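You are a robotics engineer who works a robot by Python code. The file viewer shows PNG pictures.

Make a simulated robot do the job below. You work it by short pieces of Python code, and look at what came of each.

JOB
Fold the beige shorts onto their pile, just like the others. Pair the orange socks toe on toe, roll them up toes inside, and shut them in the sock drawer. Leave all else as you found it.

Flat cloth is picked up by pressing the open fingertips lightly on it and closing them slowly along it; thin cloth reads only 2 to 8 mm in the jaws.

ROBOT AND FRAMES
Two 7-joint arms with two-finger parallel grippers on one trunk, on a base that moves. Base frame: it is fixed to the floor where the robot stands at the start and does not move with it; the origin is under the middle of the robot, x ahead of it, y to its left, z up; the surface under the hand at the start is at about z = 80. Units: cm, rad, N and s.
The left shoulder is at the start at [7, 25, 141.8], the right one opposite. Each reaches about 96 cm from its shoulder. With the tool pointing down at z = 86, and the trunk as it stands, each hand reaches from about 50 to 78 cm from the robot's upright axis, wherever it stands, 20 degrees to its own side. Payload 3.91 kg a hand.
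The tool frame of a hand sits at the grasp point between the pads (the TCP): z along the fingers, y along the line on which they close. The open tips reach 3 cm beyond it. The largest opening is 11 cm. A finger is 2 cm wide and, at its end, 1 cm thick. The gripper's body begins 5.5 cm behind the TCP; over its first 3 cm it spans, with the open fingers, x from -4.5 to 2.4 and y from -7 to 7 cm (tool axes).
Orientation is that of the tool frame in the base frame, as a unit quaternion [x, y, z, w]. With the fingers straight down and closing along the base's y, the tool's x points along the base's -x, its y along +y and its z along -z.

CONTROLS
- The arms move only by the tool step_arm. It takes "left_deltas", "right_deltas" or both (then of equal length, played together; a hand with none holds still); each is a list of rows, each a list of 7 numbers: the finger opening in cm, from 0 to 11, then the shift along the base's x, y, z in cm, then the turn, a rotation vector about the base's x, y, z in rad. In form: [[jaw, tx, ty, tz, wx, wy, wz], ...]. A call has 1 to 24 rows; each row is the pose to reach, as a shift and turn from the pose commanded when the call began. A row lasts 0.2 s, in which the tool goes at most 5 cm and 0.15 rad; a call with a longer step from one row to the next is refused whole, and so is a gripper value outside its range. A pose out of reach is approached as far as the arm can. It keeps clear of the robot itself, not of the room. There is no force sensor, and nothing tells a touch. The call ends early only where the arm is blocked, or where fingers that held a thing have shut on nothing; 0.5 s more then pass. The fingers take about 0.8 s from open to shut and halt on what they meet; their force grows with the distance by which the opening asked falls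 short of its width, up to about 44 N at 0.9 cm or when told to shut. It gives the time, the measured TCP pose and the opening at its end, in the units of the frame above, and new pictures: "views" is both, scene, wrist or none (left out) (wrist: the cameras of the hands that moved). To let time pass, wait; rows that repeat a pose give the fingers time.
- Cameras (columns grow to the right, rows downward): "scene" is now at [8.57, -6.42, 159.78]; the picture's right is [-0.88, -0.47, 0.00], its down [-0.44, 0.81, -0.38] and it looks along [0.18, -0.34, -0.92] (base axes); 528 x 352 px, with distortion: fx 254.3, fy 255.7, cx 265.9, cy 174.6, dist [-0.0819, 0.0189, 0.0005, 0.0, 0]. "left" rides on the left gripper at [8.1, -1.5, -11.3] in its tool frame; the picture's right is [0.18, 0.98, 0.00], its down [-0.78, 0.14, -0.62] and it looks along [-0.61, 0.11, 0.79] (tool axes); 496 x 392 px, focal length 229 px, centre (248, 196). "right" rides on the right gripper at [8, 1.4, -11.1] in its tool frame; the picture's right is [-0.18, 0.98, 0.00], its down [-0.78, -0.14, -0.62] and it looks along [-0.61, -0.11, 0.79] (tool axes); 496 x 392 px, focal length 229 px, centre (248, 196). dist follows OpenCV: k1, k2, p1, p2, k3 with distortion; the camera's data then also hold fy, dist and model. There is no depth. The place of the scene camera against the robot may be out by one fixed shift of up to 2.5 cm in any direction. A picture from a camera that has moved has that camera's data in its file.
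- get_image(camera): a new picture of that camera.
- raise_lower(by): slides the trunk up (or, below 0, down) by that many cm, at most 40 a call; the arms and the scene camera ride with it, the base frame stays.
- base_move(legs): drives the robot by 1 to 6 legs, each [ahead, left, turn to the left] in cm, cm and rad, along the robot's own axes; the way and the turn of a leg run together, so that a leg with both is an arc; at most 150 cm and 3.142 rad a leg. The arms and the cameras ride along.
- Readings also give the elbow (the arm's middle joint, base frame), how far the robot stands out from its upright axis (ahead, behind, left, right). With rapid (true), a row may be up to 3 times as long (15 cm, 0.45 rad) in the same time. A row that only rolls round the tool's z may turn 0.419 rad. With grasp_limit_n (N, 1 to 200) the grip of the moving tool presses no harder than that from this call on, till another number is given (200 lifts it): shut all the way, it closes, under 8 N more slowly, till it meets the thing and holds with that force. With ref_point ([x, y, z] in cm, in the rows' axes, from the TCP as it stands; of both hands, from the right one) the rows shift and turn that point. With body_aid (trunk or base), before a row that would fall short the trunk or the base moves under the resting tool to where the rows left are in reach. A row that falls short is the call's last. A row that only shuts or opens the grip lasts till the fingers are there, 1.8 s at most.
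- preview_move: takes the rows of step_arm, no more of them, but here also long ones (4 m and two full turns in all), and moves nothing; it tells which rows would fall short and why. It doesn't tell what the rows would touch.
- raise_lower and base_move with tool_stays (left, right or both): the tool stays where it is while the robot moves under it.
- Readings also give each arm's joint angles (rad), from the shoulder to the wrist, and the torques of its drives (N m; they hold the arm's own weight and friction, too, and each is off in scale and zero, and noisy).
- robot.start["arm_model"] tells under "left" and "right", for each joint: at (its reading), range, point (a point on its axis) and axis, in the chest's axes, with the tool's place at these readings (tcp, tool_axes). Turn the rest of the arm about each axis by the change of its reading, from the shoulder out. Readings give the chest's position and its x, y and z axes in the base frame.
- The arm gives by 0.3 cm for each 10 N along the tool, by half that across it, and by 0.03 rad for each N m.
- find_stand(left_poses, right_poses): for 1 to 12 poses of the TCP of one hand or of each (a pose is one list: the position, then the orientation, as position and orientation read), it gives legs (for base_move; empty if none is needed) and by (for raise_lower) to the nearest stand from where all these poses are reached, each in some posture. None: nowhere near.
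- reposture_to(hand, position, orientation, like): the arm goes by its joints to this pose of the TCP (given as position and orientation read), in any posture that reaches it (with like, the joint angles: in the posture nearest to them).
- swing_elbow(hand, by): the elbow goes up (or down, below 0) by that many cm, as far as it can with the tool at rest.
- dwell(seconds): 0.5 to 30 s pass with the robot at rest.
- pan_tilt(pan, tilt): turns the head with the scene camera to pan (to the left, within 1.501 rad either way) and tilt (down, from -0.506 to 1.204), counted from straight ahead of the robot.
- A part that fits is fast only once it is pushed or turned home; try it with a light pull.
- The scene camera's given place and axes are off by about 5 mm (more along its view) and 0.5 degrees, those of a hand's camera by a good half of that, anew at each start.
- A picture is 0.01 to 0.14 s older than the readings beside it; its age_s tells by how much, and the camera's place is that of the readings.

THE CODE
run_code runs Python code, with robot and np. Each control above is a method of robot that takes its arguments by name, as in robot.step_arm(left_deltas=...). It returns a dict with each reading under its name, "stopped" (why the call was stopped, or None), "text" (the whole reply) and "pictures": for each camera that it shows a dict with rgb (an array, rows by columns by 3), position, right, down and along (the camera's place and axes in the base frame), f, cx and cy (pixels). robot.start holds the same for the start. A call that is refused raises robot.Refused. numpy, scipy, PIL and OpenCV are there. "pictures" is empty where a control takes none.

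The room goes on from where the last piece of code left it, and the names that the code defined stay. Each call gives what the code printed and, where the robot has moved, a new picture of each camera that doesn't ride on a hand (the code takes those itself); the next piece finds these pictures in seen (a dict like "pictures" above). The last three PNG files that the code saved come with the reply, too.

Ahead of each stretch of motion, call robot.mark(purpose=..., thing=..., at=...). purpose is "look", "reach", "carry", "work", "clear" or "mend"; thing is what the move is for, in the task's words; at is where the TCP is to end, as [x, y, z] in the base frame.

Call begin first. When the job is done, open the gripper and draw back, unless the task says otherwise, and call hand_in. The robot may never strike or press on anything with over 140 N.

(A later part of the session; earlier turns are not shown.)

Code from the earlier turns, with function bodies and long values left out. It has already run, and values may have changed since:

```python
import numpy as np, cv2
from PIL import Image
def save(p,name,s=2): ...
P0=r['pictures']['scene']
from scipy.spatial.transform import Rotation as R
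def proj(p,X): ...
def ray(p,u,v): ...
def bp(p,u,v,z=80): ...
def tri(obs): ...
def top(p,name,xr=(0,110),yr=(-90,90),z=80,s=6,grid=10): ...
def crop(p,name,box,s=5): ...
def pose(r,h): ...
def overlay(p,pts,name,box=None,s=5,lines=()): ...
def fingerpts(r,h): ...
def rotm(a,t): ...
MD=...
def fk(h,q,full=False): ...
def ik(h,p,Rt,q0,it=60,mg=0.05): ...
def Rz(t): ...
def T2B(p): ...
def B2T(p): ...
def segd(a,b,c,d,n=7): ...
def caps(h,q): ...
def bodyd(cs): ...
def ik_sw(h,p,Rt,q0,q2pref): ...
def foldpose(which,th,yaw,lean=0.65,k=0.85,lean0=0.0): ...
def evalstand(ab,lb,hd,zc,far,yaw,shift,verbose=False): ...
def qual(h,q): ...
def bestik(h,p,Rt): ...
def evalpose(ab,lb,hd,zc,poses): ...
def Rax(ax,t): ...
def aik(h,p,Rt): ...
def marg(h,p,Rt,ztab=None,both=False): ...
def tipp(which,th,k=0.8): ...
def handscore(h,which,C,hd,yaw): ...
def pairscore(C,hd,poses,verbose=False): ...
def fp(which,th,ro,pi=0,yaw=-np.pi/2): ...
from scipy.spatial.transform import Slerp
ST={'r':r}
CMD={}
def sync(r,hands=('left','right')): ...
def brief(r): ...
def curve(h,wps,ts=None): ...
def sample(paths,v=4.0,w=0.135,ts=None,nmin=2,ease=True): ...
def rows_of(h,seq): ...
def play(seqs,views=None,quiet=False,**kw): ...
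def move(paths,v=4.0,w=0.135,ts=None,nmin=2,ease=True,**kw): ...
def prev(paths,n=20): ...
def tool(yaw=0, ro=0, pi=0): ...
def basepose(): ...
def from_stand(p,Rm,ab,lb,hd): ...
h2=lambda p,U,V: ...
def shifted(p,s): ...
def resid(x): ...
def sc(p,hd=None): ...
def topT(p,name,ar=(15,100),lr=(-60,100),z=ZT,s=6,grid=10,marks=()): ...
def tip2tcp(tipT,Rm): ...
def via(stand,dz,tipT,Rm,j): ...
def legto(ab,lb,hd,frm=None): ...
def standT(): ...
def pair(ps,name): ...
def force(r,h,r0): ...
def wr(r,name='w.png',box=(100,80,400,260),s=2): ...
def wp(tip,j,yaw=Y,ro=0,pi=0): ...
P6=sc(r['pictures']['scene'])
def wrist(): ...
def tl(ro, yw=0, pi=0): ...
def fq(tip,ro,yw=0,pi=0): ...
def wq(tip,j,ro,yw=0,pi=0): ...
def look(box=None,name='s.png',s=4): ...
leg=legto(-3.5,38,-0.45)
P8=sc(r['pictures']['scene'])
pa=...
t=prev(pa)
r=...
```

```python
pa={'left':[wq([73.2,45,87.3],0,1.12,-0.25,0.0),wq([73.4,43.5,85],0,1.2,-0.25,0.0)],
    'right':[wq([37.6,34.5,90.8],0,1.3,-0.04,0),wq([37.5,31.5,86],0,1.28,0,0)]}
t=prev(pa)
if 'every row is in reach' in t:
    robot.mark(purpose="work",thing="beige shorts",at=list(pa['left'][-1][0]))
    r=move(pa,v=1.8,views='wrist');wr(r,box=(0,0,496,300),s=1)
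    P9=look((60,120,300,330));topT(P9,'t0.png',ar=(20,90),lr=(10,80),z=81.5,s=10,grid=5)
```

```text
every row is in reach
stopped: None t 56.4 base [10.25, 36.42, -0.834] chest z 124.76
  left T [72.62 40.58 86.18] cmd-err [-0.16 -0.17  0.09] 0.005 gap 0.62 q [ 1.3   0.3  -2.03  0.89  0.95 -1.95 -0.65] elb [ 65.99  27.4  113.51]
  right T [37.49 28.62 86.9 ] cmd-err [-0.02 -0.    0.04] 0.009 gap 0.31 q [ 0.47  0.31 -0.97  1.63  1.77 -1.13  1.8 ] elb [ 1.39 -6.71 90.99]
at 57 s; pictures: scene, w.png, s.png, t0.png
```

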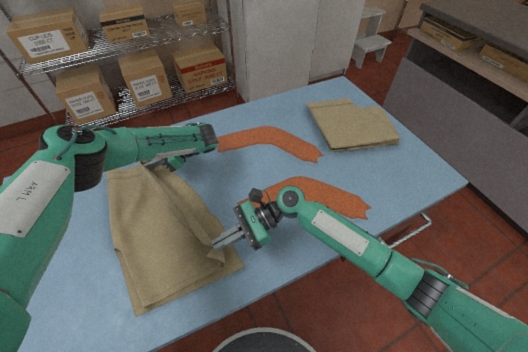

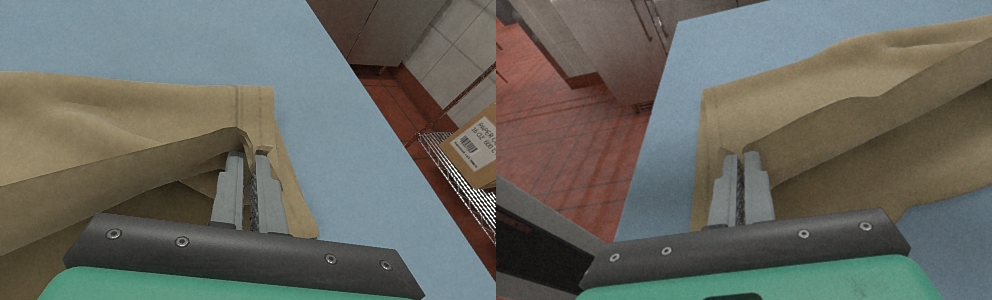

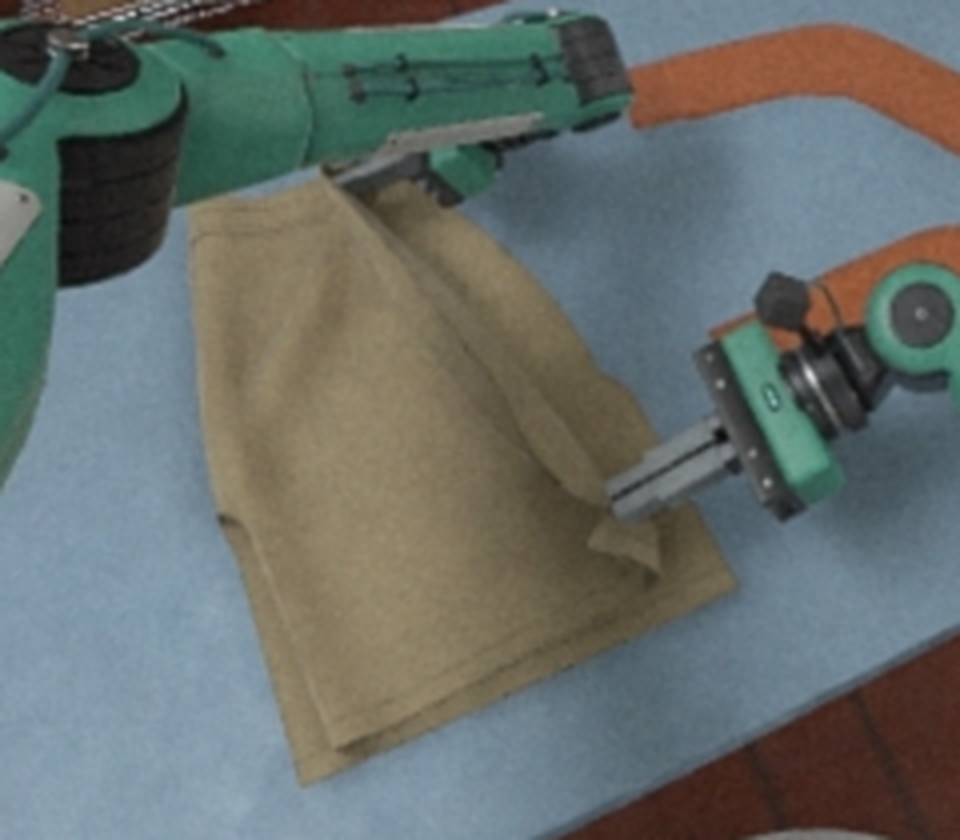

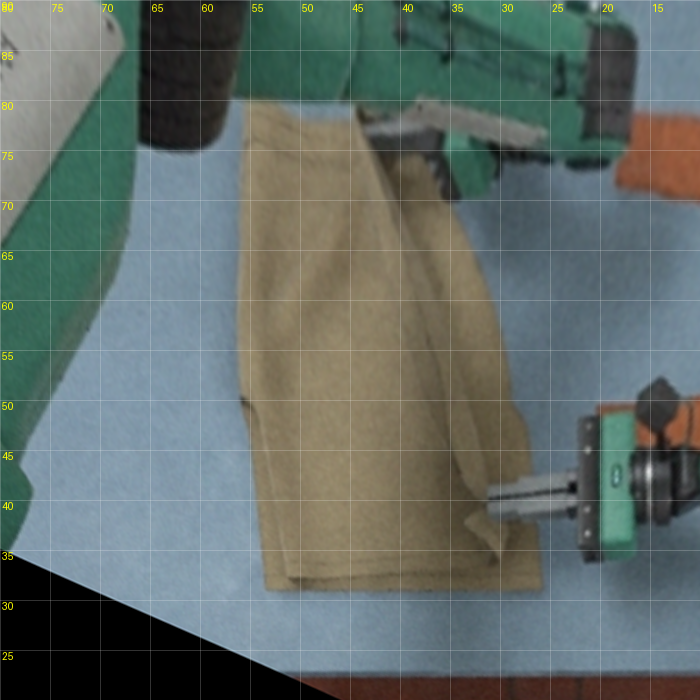

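```python
pa={'left':[wq([74.6,43,85],4.5,1.2,-0.25,0.0),wq([75,36,86],5.5,1.05,-0.22,0.0),wq([72,31,94],6,0.6,-0.1,0.1)],
    'right':[wq([36.2,31,86],4.5,1.28,0,0),wq([36,23.5,87],5.5,1.15,0,0),wq([40,17,95],6,0.6,0,0)]}
t=prev(pa)
if 'every row is in reach' in t:
    robot.mark(purpose="clear",thing="beige shorts",at=list(pa['left'][-1][0]))
    r=move(pa,v=3,ts=[0.3,0.58,1],nmin=14,views='wrist');wr(r,box=(0,0,496,300),s=1)
    P9=look((60,120,300,330));topT(P9,'t0.png',ar=(20,90),lr=(10,80),z=81.5,s=10,grid=5)
```

```text
every row is in reach
stopped: None t 60.4 base [10.25, 36.42, -0.834] chest z 124.8
  left T [71.62 29.25 96.5 ] cmd-err [ 0.   -0.09  0.04] 0.004 gap 5.85 q [ 1.44  0.36 -1.69  1.08  1.18 -1.86 -0.48] elb [ 68.11  28.41 119.82]
  right T [39.99 15.31 97.46] cmd-err [-0.    0.01 -0.02] 0.005 gap 5.81 q [ 0.91  0.48 -1.04  1.85  1.5  -1.47  2.29] elb [  3.81 -18.8  103.39]
at 60 s; pictures: scene, w.png, s.png, t0.png
```

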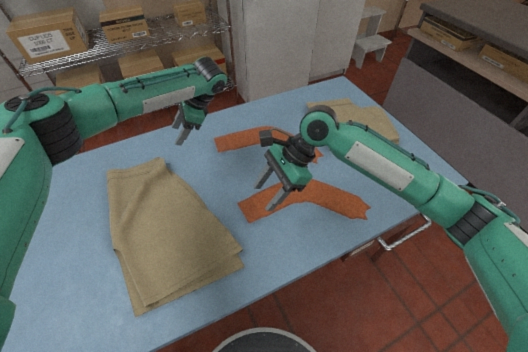

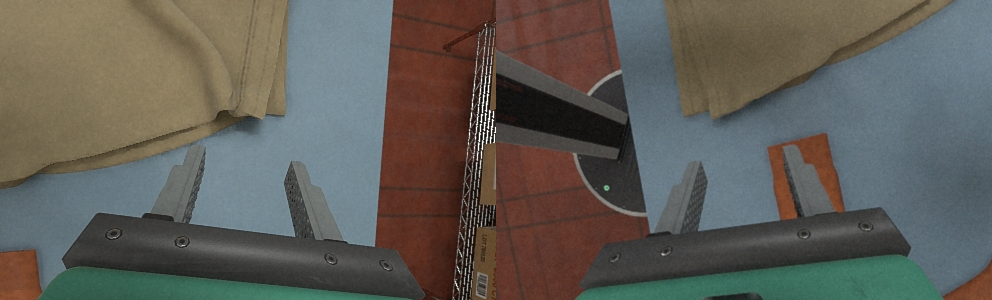

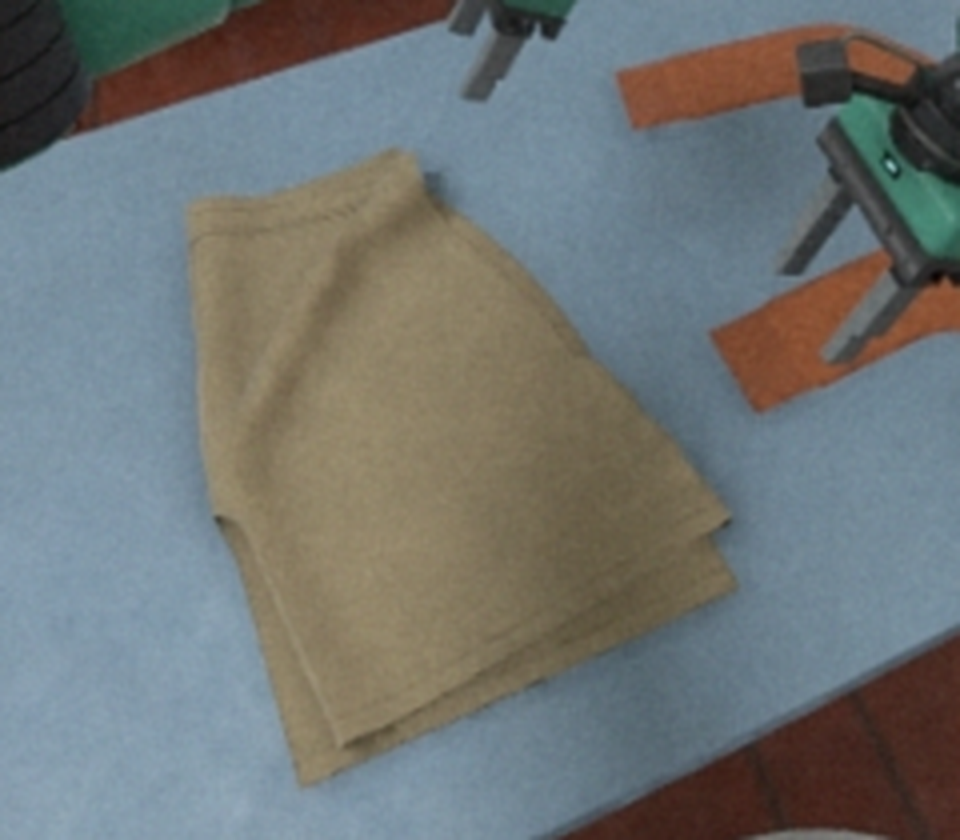

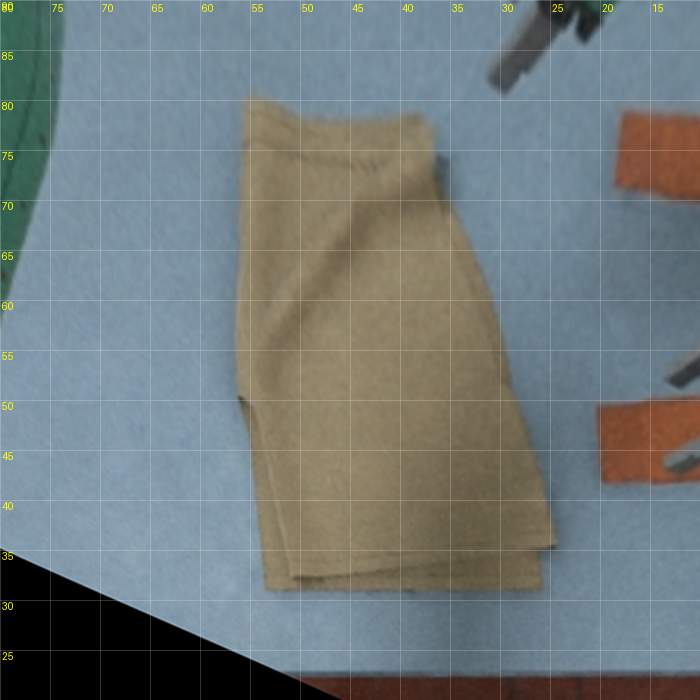

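```python
L4=r['pictures']['left'];R4=r['pictures']['right']
pair([(L4,dict(ar=(45,85),lr=(22,58),z=81.2,s=16,grid=5)),(R4,dict(ar=(25,65),lr=(18,54),z=81.2,s=16,grid=5))],'t0.png')
crop(L4,'c0.png',(0,0,320,200),3);crop(R4,'c1.png',(160,0,480,160),3)
print(B2T(tri([(P9,60+733/4,120+521/4),(R4,716-496,119)])[0]),B2T(tri([(P9,60+738/4,120+590/4),(R4,684-496,116)])[0]))
```

```text
[35.82 24.51 80.52] [31.49 25.91 80.08]
at 60 s; pictures: t0.png, c0.png, c1.png
```

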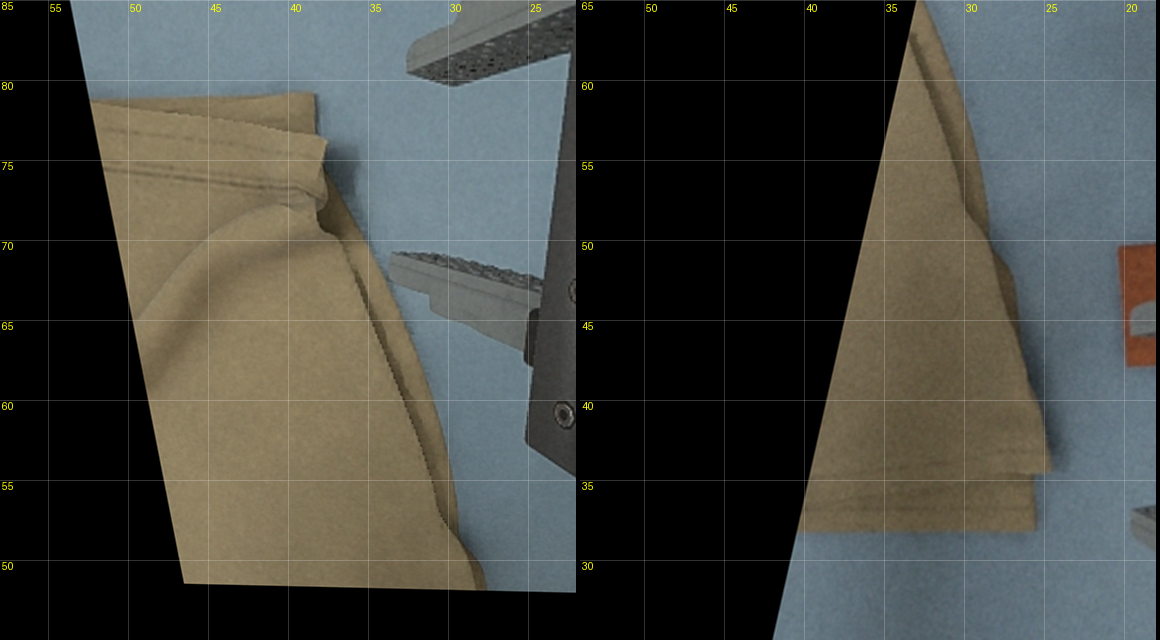

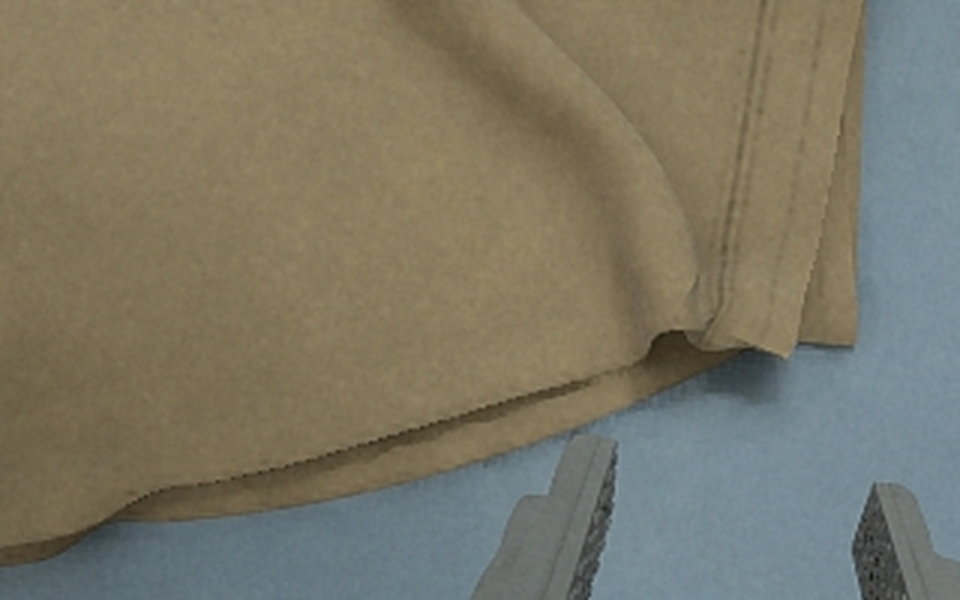

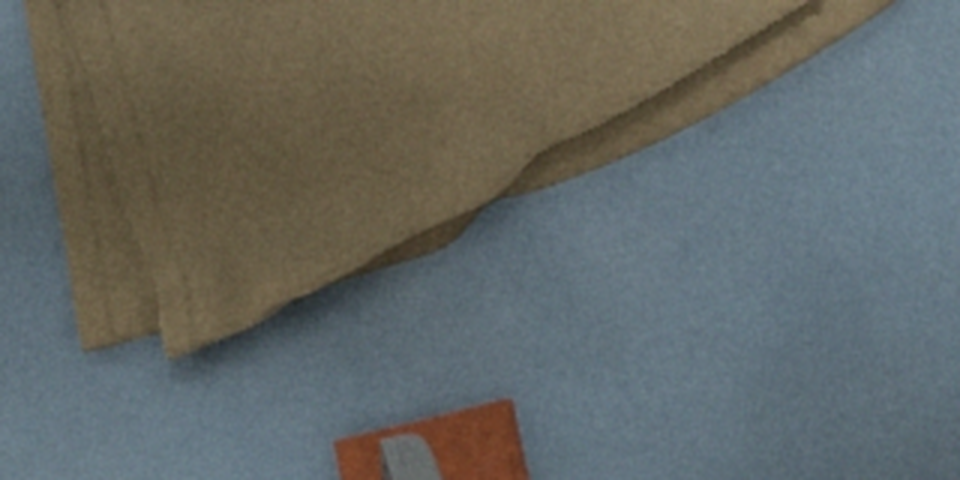

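```python
pa={'left':[wq([80,37,86],6,0.15,0,0.05),wq([81.6,39.5,82.5],6,0,0,0),wq([81.6,39.5,80.3],6,0,0,0)],
    'right':[wq([42.5,26,87],6,0.15,0,0),wq([43,29,83],6,0,0,0),wq([43,29,80.7],6,0,0,0)]}
t=prev(pa)
if 'every row is in reach' in t:
    robot.mark(purpose="mend",thing="beige shorts",at=list(pa['right'][-1][0]))
    r=move(pa,v=3,ts=[0.5,0.75,1],nmin=12,views='wrist');wr(r)
    print(r['left_joint torques'],r['right_joint torques'])
```

```text
every row is in reach
stopped: None t 63.9 base [10.25, 36.42, -0.834] chest z 124.71
  left T [81.67 39.56 83.58] cmd-err [0.09 0.03 0.28] 0.011 gap 5.85 q [ 1.22  0.53 -1.43  0.72  1.4  -1.32 -0.93] elb [ 69.8   36.   112.62]
  right T [42.96 28.91 83.72] cmd-err [-0.07 -0.07  0.02] 0.006 gap 5.81 q [ 0.99  0.03 -1.5   1.54  0.99 -1.6   2.6 ] elb [ 19.89 -10.01 103.  ]
[22.79, 4.17, 6.86, 1.24, -0.12, 0.6, -0.07] [21.48, -3.39, 8.29, 5.13, 0.4, -0.01, 0.06]
at 64 s; pictures: scene, w.png
```

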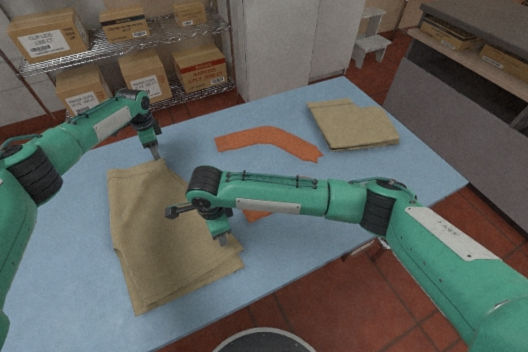

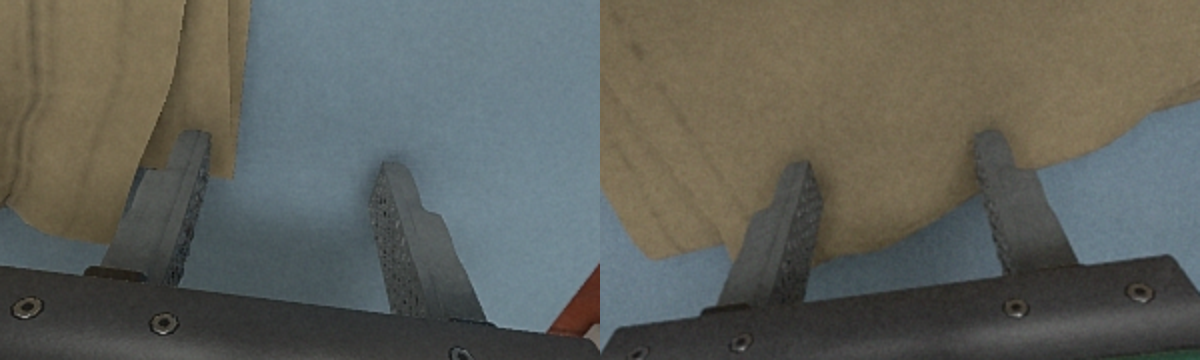

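```python
robot.mark(purpose="mend",thing="beige shorts",at=list(wq([39.2,30.1,80.6],6,0)[0]))
r=move({'right':[wq([39.2,30.1,80.6],6,0,0,0)]},v=0.7,views='wrist');wr(r,box=(0,0,496,300),s=2)
P9=look((60,120,300,330));topT(P9,'t0.png',ar=(20,90),lr=(10,80),z=81.2,s=10,grid=5)
```

```text
stopped: None t 66.0 base [10.25, 36.42, -0.834] chest z 124.73
  left T [81.67 39.56 83.57] cmd-err [0.09 0.03 0.27] 0.009 gap 5.89 q [ 1.22  0.53 -1.43  0.72  1.4  -1.32 -0.93] elb [ 69.78  35.9  112.71]
  right T [39.16 30.09 83.65] cmd-err [-0.04  0.01  0.05] 0.004 gap 5.81 q [ 0.96  0.05 -1.53  1.65  0.97 -1.62  2.69] elb [ 18.79 -10.11 102.  ]
at 66 s; pictures: scene, w.png, s.png, t0.png
```

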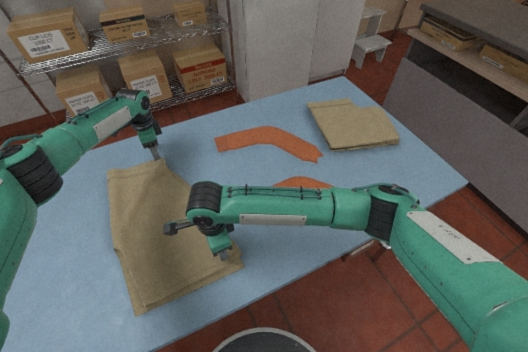

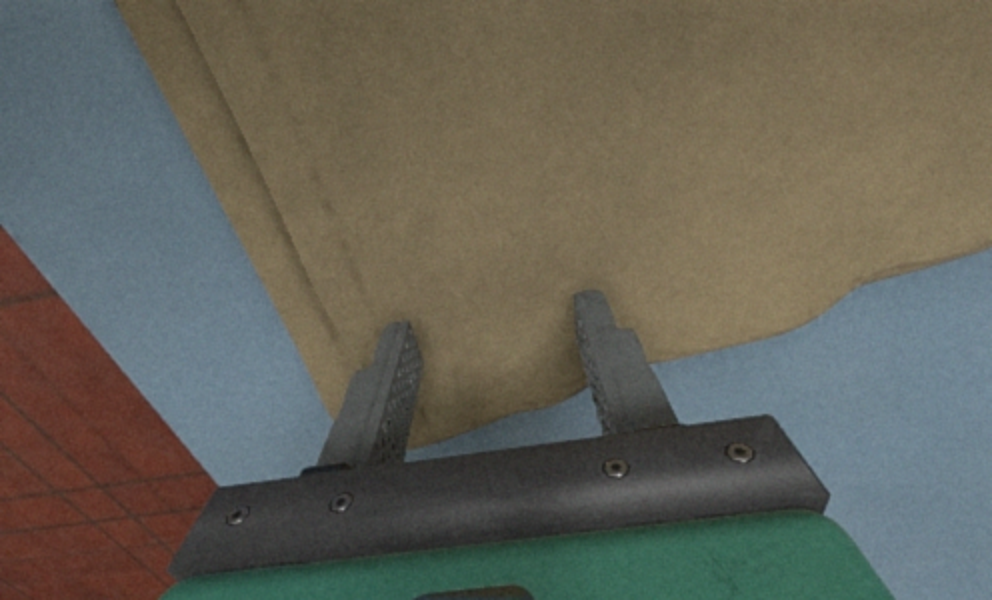

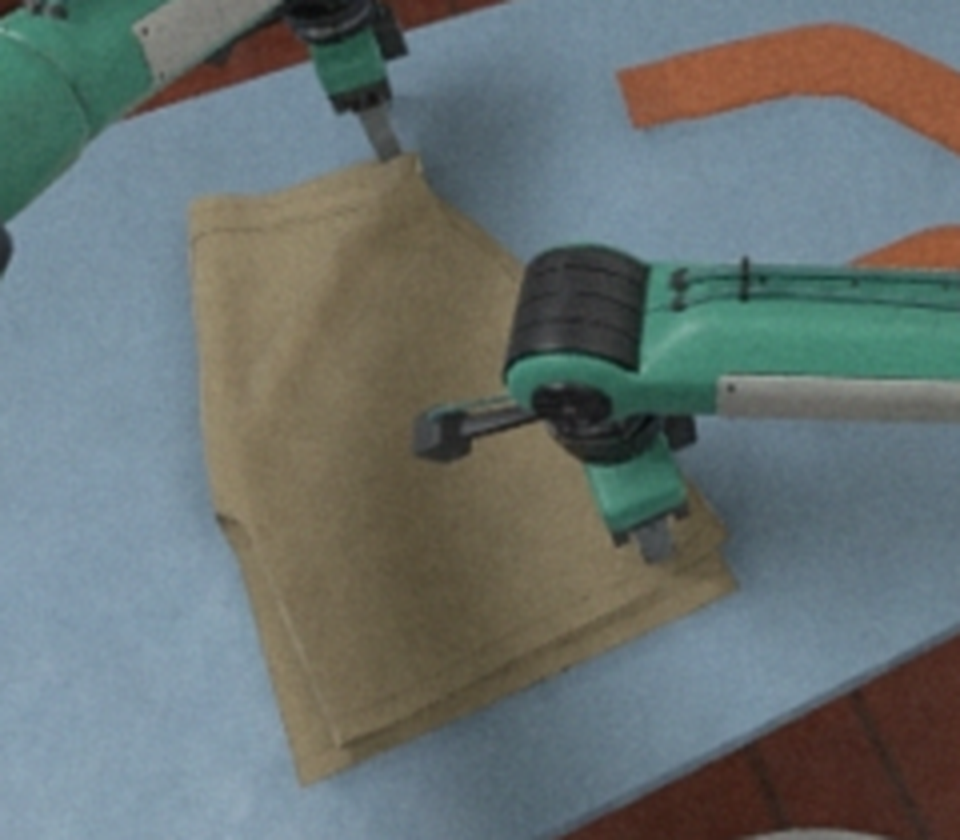

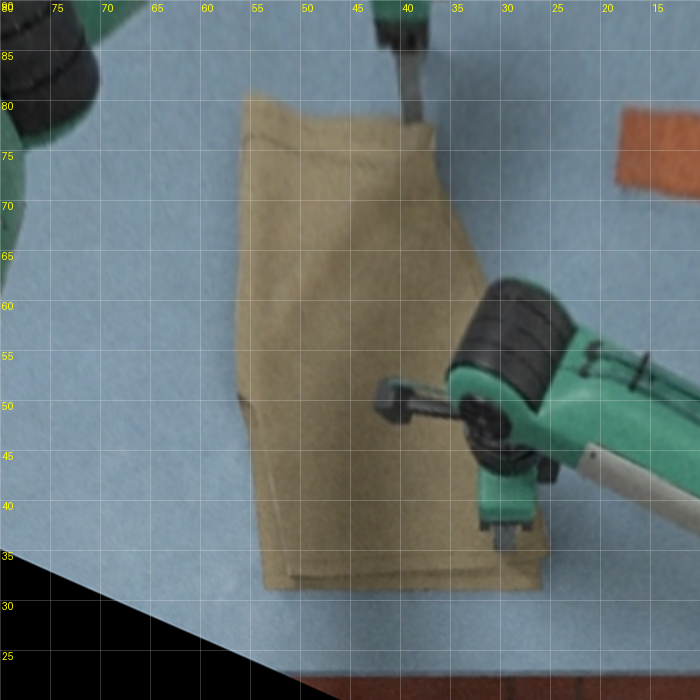

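```python
robot.mark(purpose="mend",thing="beige shorts",at=list(wq([37.4,30.3,80.45],6,0)[0]))
r=move({'right':[wq([39,30.1,80.45],6,0,0,0),wq([37.4,30.3,80.45],6,0,0,0)]},v=0.6)
pa={'left':[wq([81.6,39.5,84],6,0),wq([68,48,90],7,0),wq([53,53.5,86],8,0)],
    'right':[wq([37.6,30.3,84],6,0),wq([44,30,88],7,0),wq([53,31.5,86],8,0)]}
t=prev(pa)
if 'every row is in reach' in t:
    robot.mark(purpose="reach",thing="beige shorts",at=list(pa['left'][-1][0]))
    r=move(pa,v=3.5,views='wrist');L5=r['pictures']['left'];R5=r['pictures']['right'];wr(r,box=(0,0,496,300),s=1)
    P9=look((60,120,300,330))
    fl=[B2T(x) for x in fingerpts(r,'left')];fr=[B2T(x) for x in fingerpts(r,'right')]
    pair([(P9,dict(ar=(25,85),lr=(20,62),z=81.2,s=10,grid=5)),(L5,dict(ar=(25,85),lr=(35,62),z=81.5,s=10,grid=5,marks=fl)),(R5,dict(ar=(25,85),lr=(18,45),z=81,s=10,grid=5,marks=fr))],'t0.png')
```

```text
stopped: None t 67.8 base [10.25, 36.42, -0.834] chest z 124.73
  left T [81.67 39.56 83.58] cmd-err [0.09 0.03 0.28] 0.011 gap 5.85 q [ 1.22  0.53 -1.43  0.72  1.4  -1.32 -0.93] elb [ 69.78  35.9  112.71]
  right T [37.43 30.23 83.58] cmd-err [ 0.01 -0.07  0.13] 0.004 gap 5.81 q [ 0.95  0.07 -1.54  1.71  0.95 -1.64  2.73] elb [ 17.99 -10.29 101.49]
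every row is in reach
stopped: None t 72.1 base [10.25, 36.42, -0.834] chest z 124.79
  left T [52.97 53.5  89.04] cmd-err [-0.03  0.01  0.04] 0.002 gap 7.88 q [ 1.1   1.31 -1.52  2.08  1.26 -1.28 -0.31] elb [ 69.11  65.59 119.39]
  right T [52.98 31.49 89.02] cmd-err [-0.02 -0.    0.02] 0.003 gap 8.07 q [ 1.11 -0.17 -1.41  1.19  1.06 -1.6   2.43] elb [ 26.81  -5.89 107.9 ]
at 72 s; pictures: scene, s.png, tmp.png, t0.png
```

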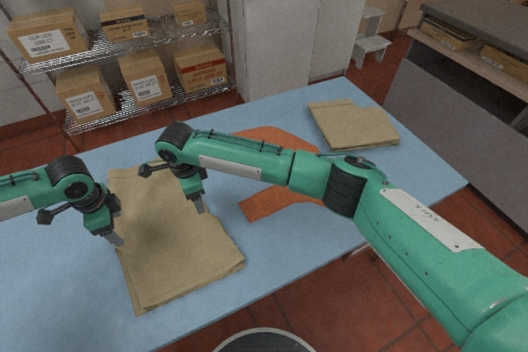

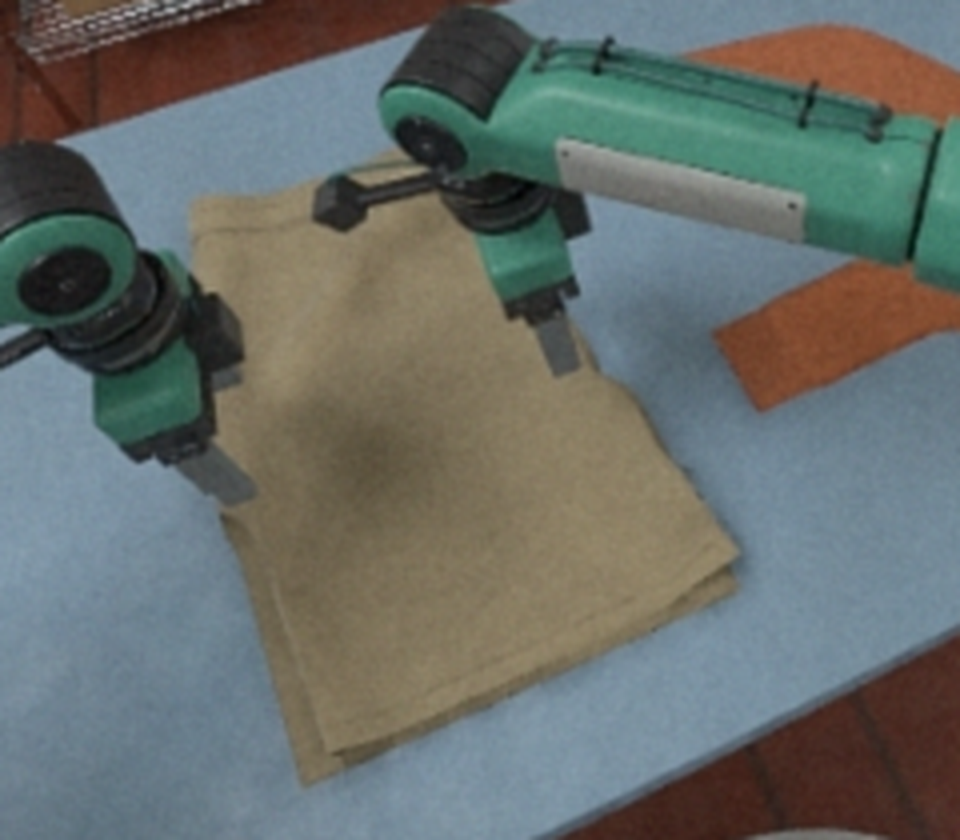

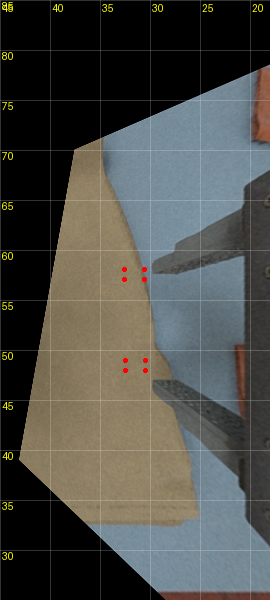

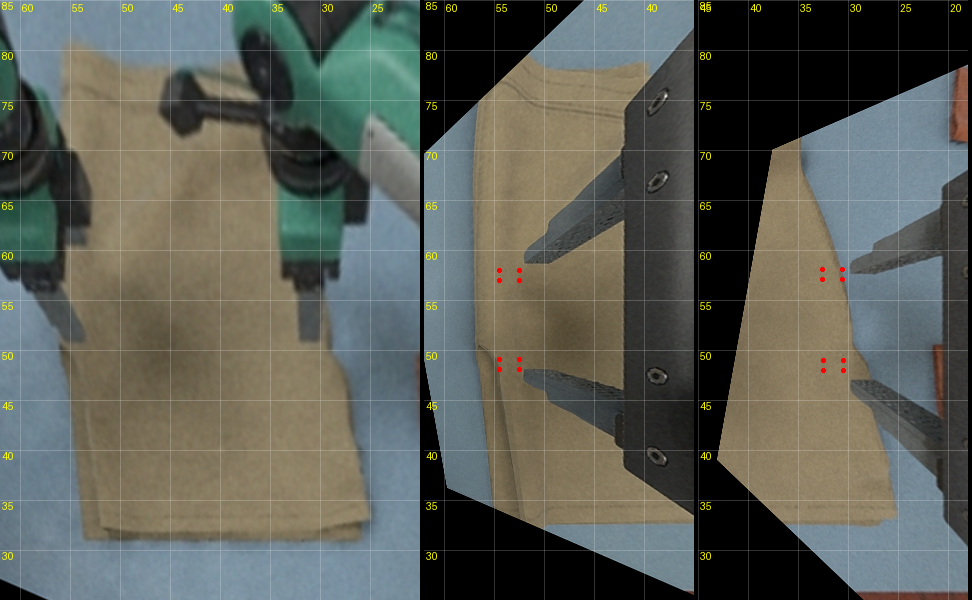

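```python
r0=ST['r']
robot.mark(purpose="reach",thing="beige shorts",at=list(wq([53,53,80.3],8,0)[0]))
r=move({'left':[wq([53,53,82.5],8,0),wq([53,53,80.3],8,0)],'right':[wq([53,32.6,82.5],8,0),wq([53,32.6,80.3],8,0)]},v=1.5)
for h in MD:print(h,force(r,h,r0))
```

```text
stopped: None t 73.9 base [10.25, 36.42, -0.834] chest z 124.8
  left T [52.96 52.92 83.68] cmd-err [-0.06 -0.06  0.38] 0.006 gap 7.88 q [ 1.02  1.24 -1.55  2.    1.18 -1.19 -0.29] elb [ 69.48  63.81 117.21]
  right T [52.95 32.58 83.52] cmd-err [-0.06 -0.    0.22] 0.003 gap 7.96 q [ 1.05 -0.21 -1.47  1.08  1.03 -1.51  2.4 ] elb [ 27.    -3.8  105.91]
left (array([ 1.61, -0.4 ,  5.06]), array([-1.41,  0.17, -3.62, -0.32,  0.11,  0.39, -0.04]))
right (array([ 1.1 , -2.38,  5.84]), array([-2.89, -0.96, -1.98, -0.64,  0.15, -0.09,  0.  ]))
at 74 s; pictures: scene
```

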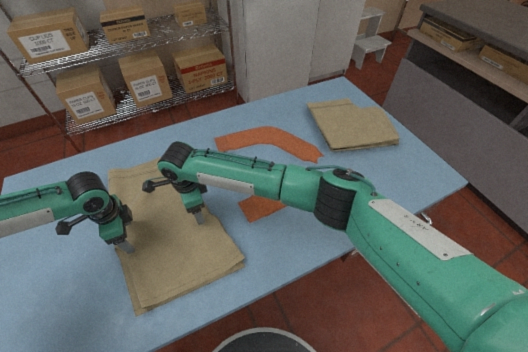

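```python
js=[7.4,6.7,6.0,5.3,4.6,3.9,3.2,2.5,1.8,1.2,0,0]
seq={'left':[wq([53,53,80.15],8,0)]+[wq([53,53,80.15],j,0) for j in js],'right':[wq([53,32.6,80.05],8,0)]+[wq([53,32.6,80.05],j,0) for j in js]}
r=play(seq,views='wrist');wr(r,box=(60,40,440,260),s=2)
P9=look((60,120,300,330))
```

```text
stopped: None t 77.3 base [10.25, 36.42, -0.834] chest z 124.8
  left T [52.92 52.84 83.7 ] cmd-err [-0.13 -0.12  0.55] 0.006 gap 0.97 q [ 1.02  1.24 -1.55  2.    1.18 -1.19 -0.29] elb [ 69.5   63.82 117.11]
  right T [53.03 32.69 83.62] cmd-err [0.06 0.08 0.57] 0.007 gap 0.94 q [ 1.05 -0.21 -1.46  1.08  1.02 -1.51  2.4 ] elb [ 27.    -3.61 105.91]
at 77 s; pictures: scene, w.png, s.png
```

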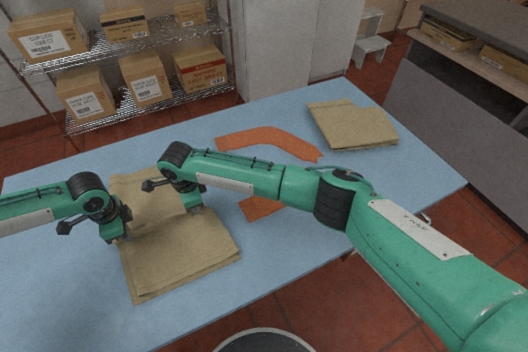

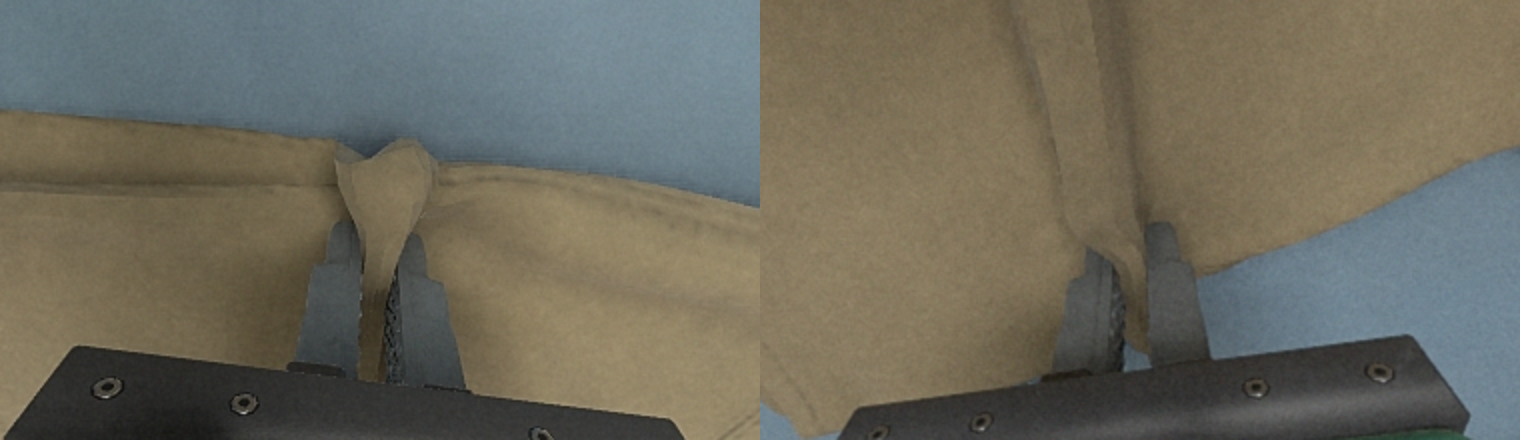

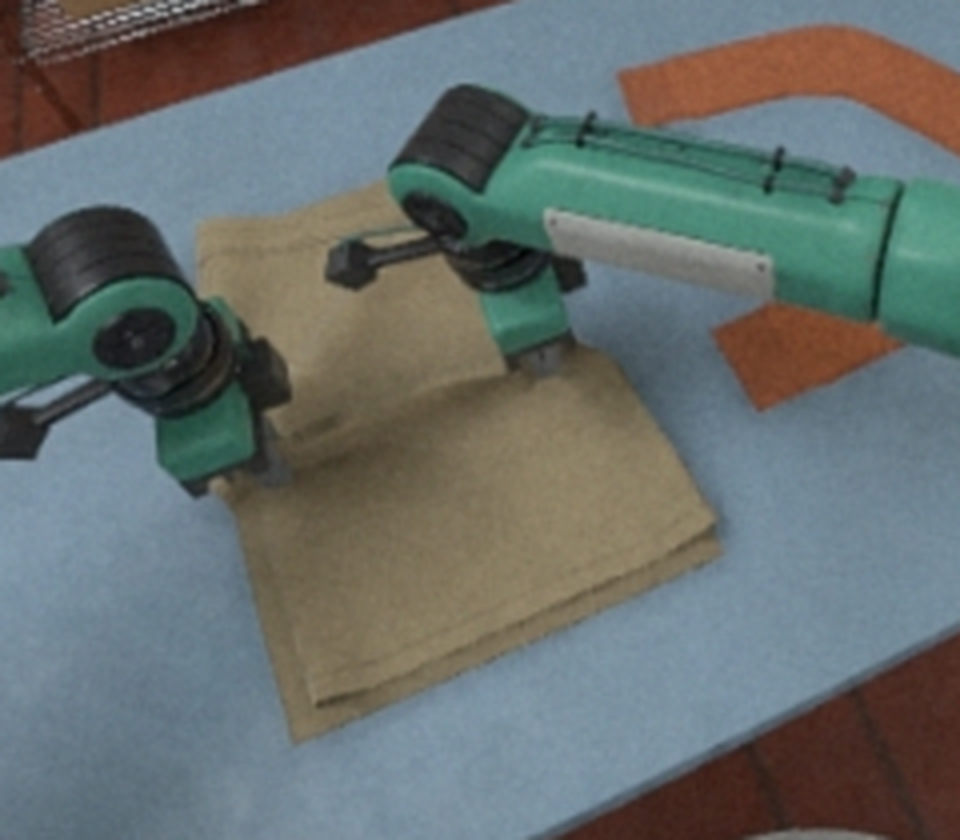

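```python
robot.mark(purpose="carry",thing="beige shorts",at=list(T2B([53,53,104])))
r=robot.raise_lower(by=20);ST['r']=r;sync(r);brief(r)
w=wrist();wr(w,box=(0,0,496,300),s=1);P10=look()
```

```text
stopped: None t 80.3 base [10.25, 36.42, -0.834] chest z 144.8
  left T [ 53.06  52.89 103.15] cmd-err [0. 0. 0.] 0.0 gap 0.94 q [ 1.04  1.24 -1.59  2.    1.18 -1.18 -0.29] elb [ 69.58  63.69 137.29]
  right T [ 53.06  32.62 102.9 ] cmd-err [0. 0. 0.] 0.0 gap 0.66 q [ 1.05 -0.21 -1.47  1.08  1.02 -1.5   2.4 ] elb [ 26.9   -3.72 125.73]
at 81 s; pictures: scene, w.png, s.png
```

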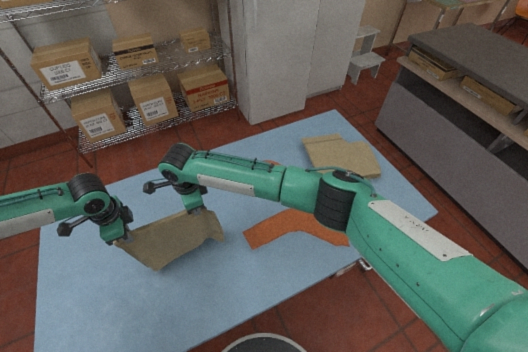

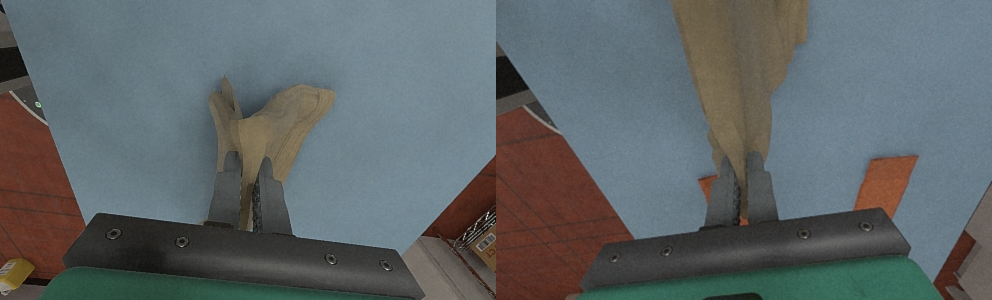

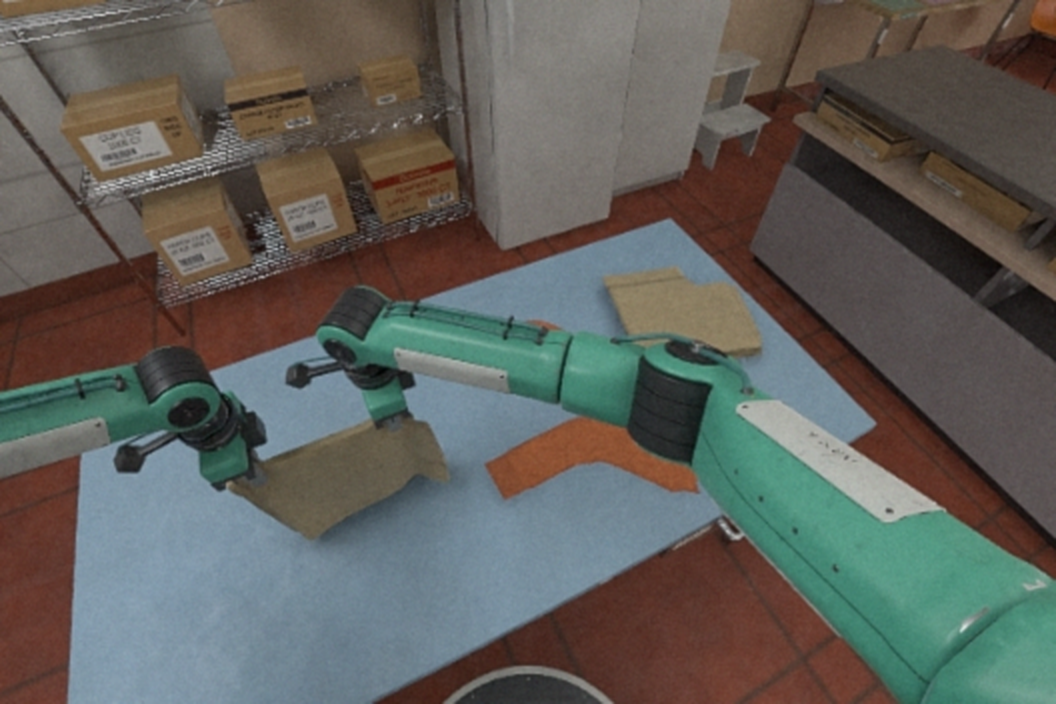

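```python
L6=w['pictures']['left'];R6=w['pictures']['right']
crop(P10,'c0.png',(100,190,240,285),8)
ims=[np.array(Image.fromarray(L6['rgb']).crop((180,40,360,240)).resize((720,800),Image.BICUBIC)),np.array(Image.fromarray(R6['rgb']).crop((160,0,340,200)).resize((720,800),Image.BICUBIC))]
Image.fromarray(np.hstack(ims)).save('c1.png')
pair([(p,dict(ar=(42,88),lr=(-55,-10),z=82.3,s=10,grid=5)) for p in(sc(P0,0),P8,P6)],'t0.png')
```

```text
at 81 s; pictures: c1.png, tmp.png, t0.png
```

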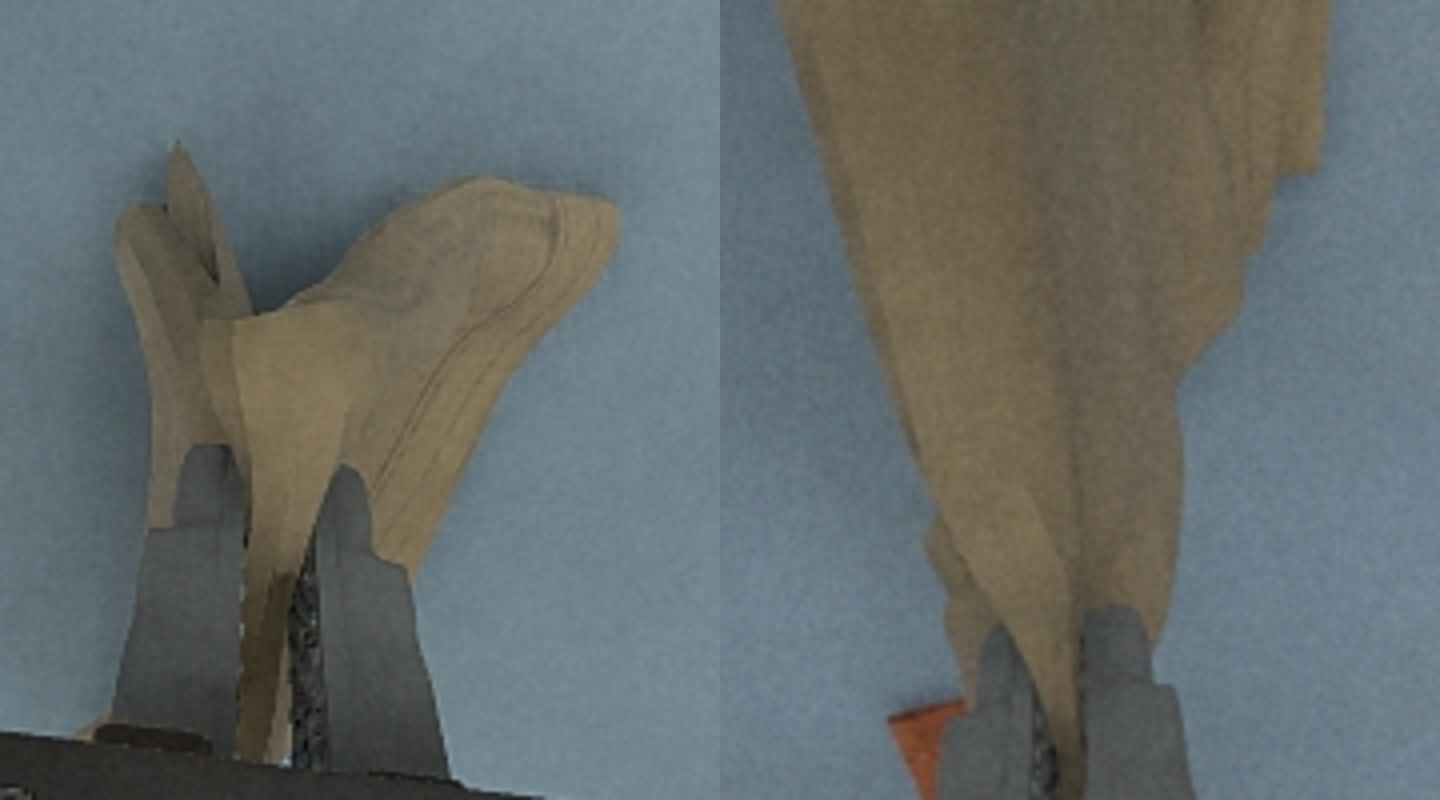

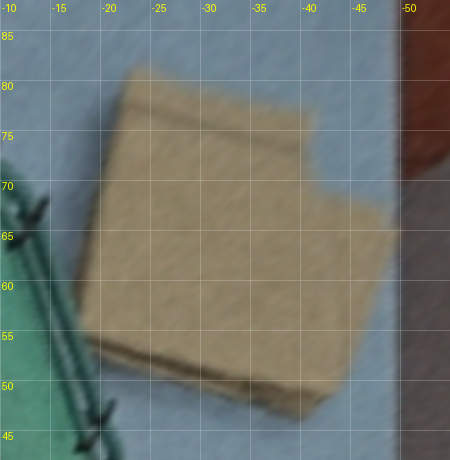

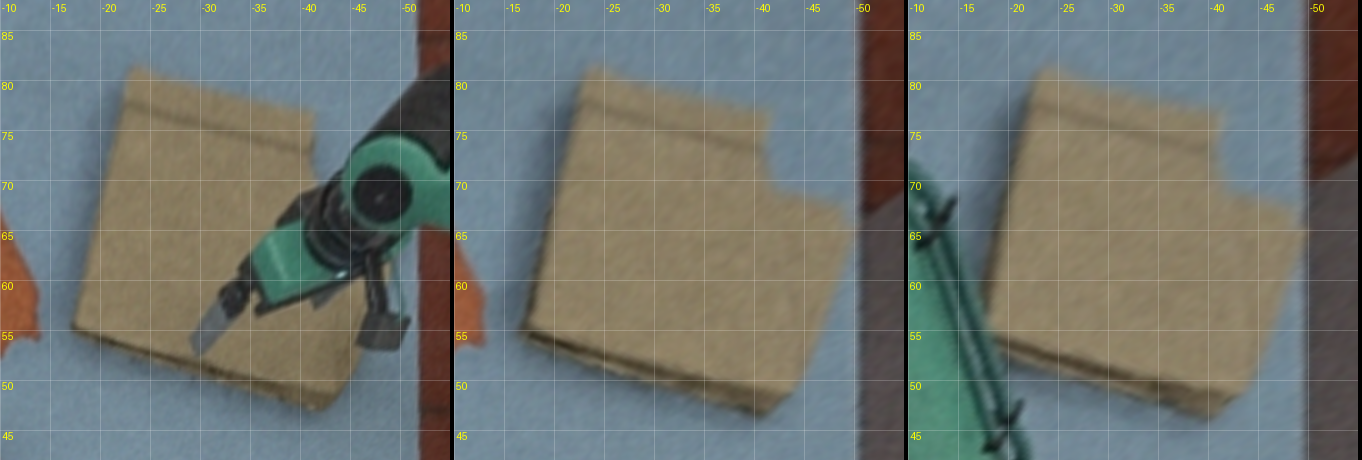

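View /workdir/runs/start0/c0.png

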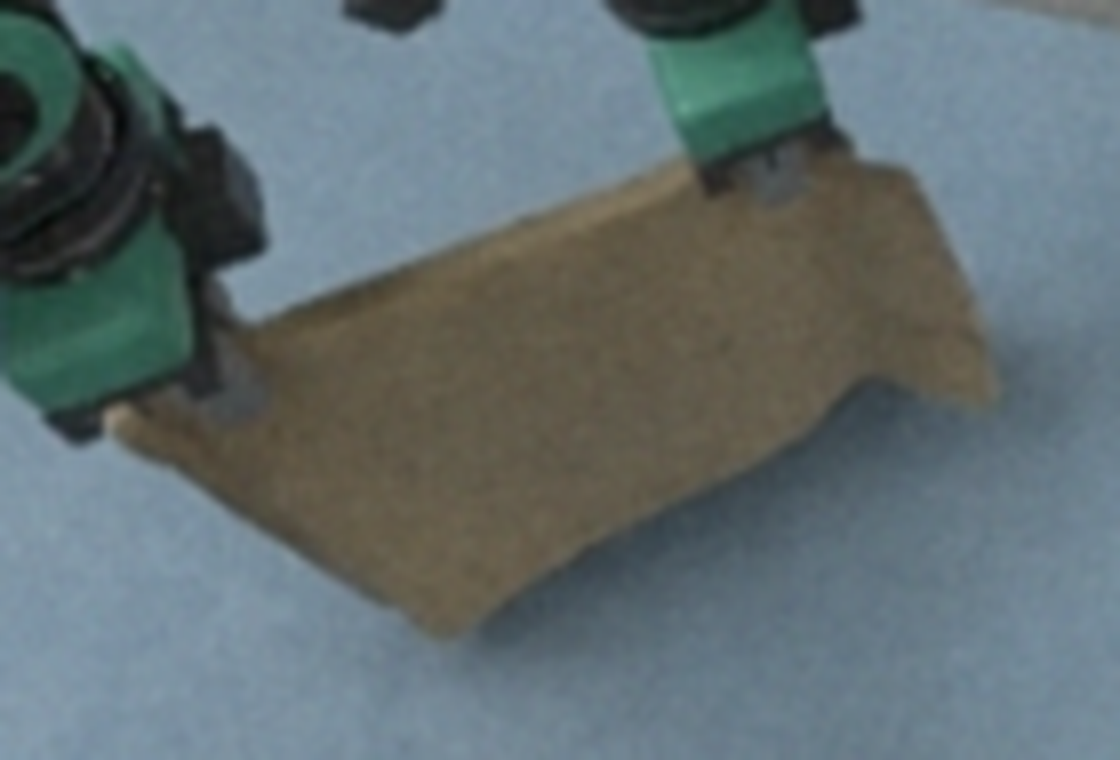

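```python
PA=np.radians(-12.5);PO=np.array([55.2,-17.5,0]);ZP=82.3
def PT(u,v,z):return PO+Rz(PA)@np.array([u,v,z])
def wpile(u,v,z,j,pi=0):return wq(PT(u,v,z),j,0,PA,pi)
VL,VR=-3.5,-23.8
stand=(-2,-19.5,PA)
def rel(wp_,stand):
    p,Q=from_stand(wp_[0],wp_[1],*stand);return (p,Q,wp_[2])
el=rel(wpile(21,VL,109.5,0,0.05),stand);er=rel(wpile(21,VR,109.5,0,0.05),stand)
def mid(h,e,f,dz):
    a=CMD[h];Rm=Slerp([0,1],R.from_matrix([a[1],e[1]]))(f).as_matrix();p=a[0]+(e[0]-a[0])*f;p[2]=a[0][2]+dz;return (p,Rm,e[2])
pa={'left':[mid('left',el,0.15,7),el],'right':[mid('right',er,0.15,7.2),er]}
print(B2T(el[0]),B2T(er[0]))
t=prev(pa)
if 'every row is in reach' in t:
    robot.mark(purpose="carry",thing="beige shorts",at=list(wpile(21,VL,109.5,0,0.05)[0]))
    r=move(pa,v=2.8,ts=[0.3,1])
    s0=standT();c=np.array([s0[0]-1,10,s0[2]+(PA-s0[2])*0.5])
    leg=legto(*stand);print(leg)
    r=robot.base_move(legs=[leg]);sync(r);brief(r);print(standT())
    w=wrist();wr(w,box=(0,0,496,300),s=1);P11=look()
```

```text
[ 69.31  13.83 112.5 ] [ 60.39  -4.41 112.5 ]
every row is in reach
stopped: None t 90.1 base [10.25, 36.42, -0.834] chest z 144.76
  left T [ 69.22  13.73 112.58] cmd-err [-0.12 -0.06  0.08] 0.006 gap 0.94 q [ 1.34  0.25 -1.48  0.96  1.33 -1.43 -0.86] elb [ 65.18  24.99 136.09]
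  right T [ 60.32  -4.64 112.6 ] cmd-err [-0.15 -0.19  0.1 ] 0.006 gap 0.66 q [ 1.24  0.22 -1.25  0.96  1.12 -1.53  2.26] elb [ 16.8  -18.1  132.49]
[20.756787086091148, -53.40404465088495, 0.23709739581793932]
stopped: None t 93.3 base [-8.46, -17.74, -0.593] chest z 144.77
  left T [ 75.12 -25.6  112.56] cmd-err [0. 0. 0.] 0.0 gap 0.94 q [ 1.34  0.25 -1.48  0.96  1.33 -1.43 -0.86] elb [ 47.39 -15.5  136.11]
  right T [ 70.82 -45.57 112.57] cmd-err [0. 0. 0.] 0.0 gap 0.66 q [ 1.24  0.22 -1.25  0.96  1.12 -1.53  2.26] elb [ 10.49 -69.   132.5 ]
[ -1.3  -19.61  -0.21]
at 94 s; pictures: scene, w.png, s.png
```

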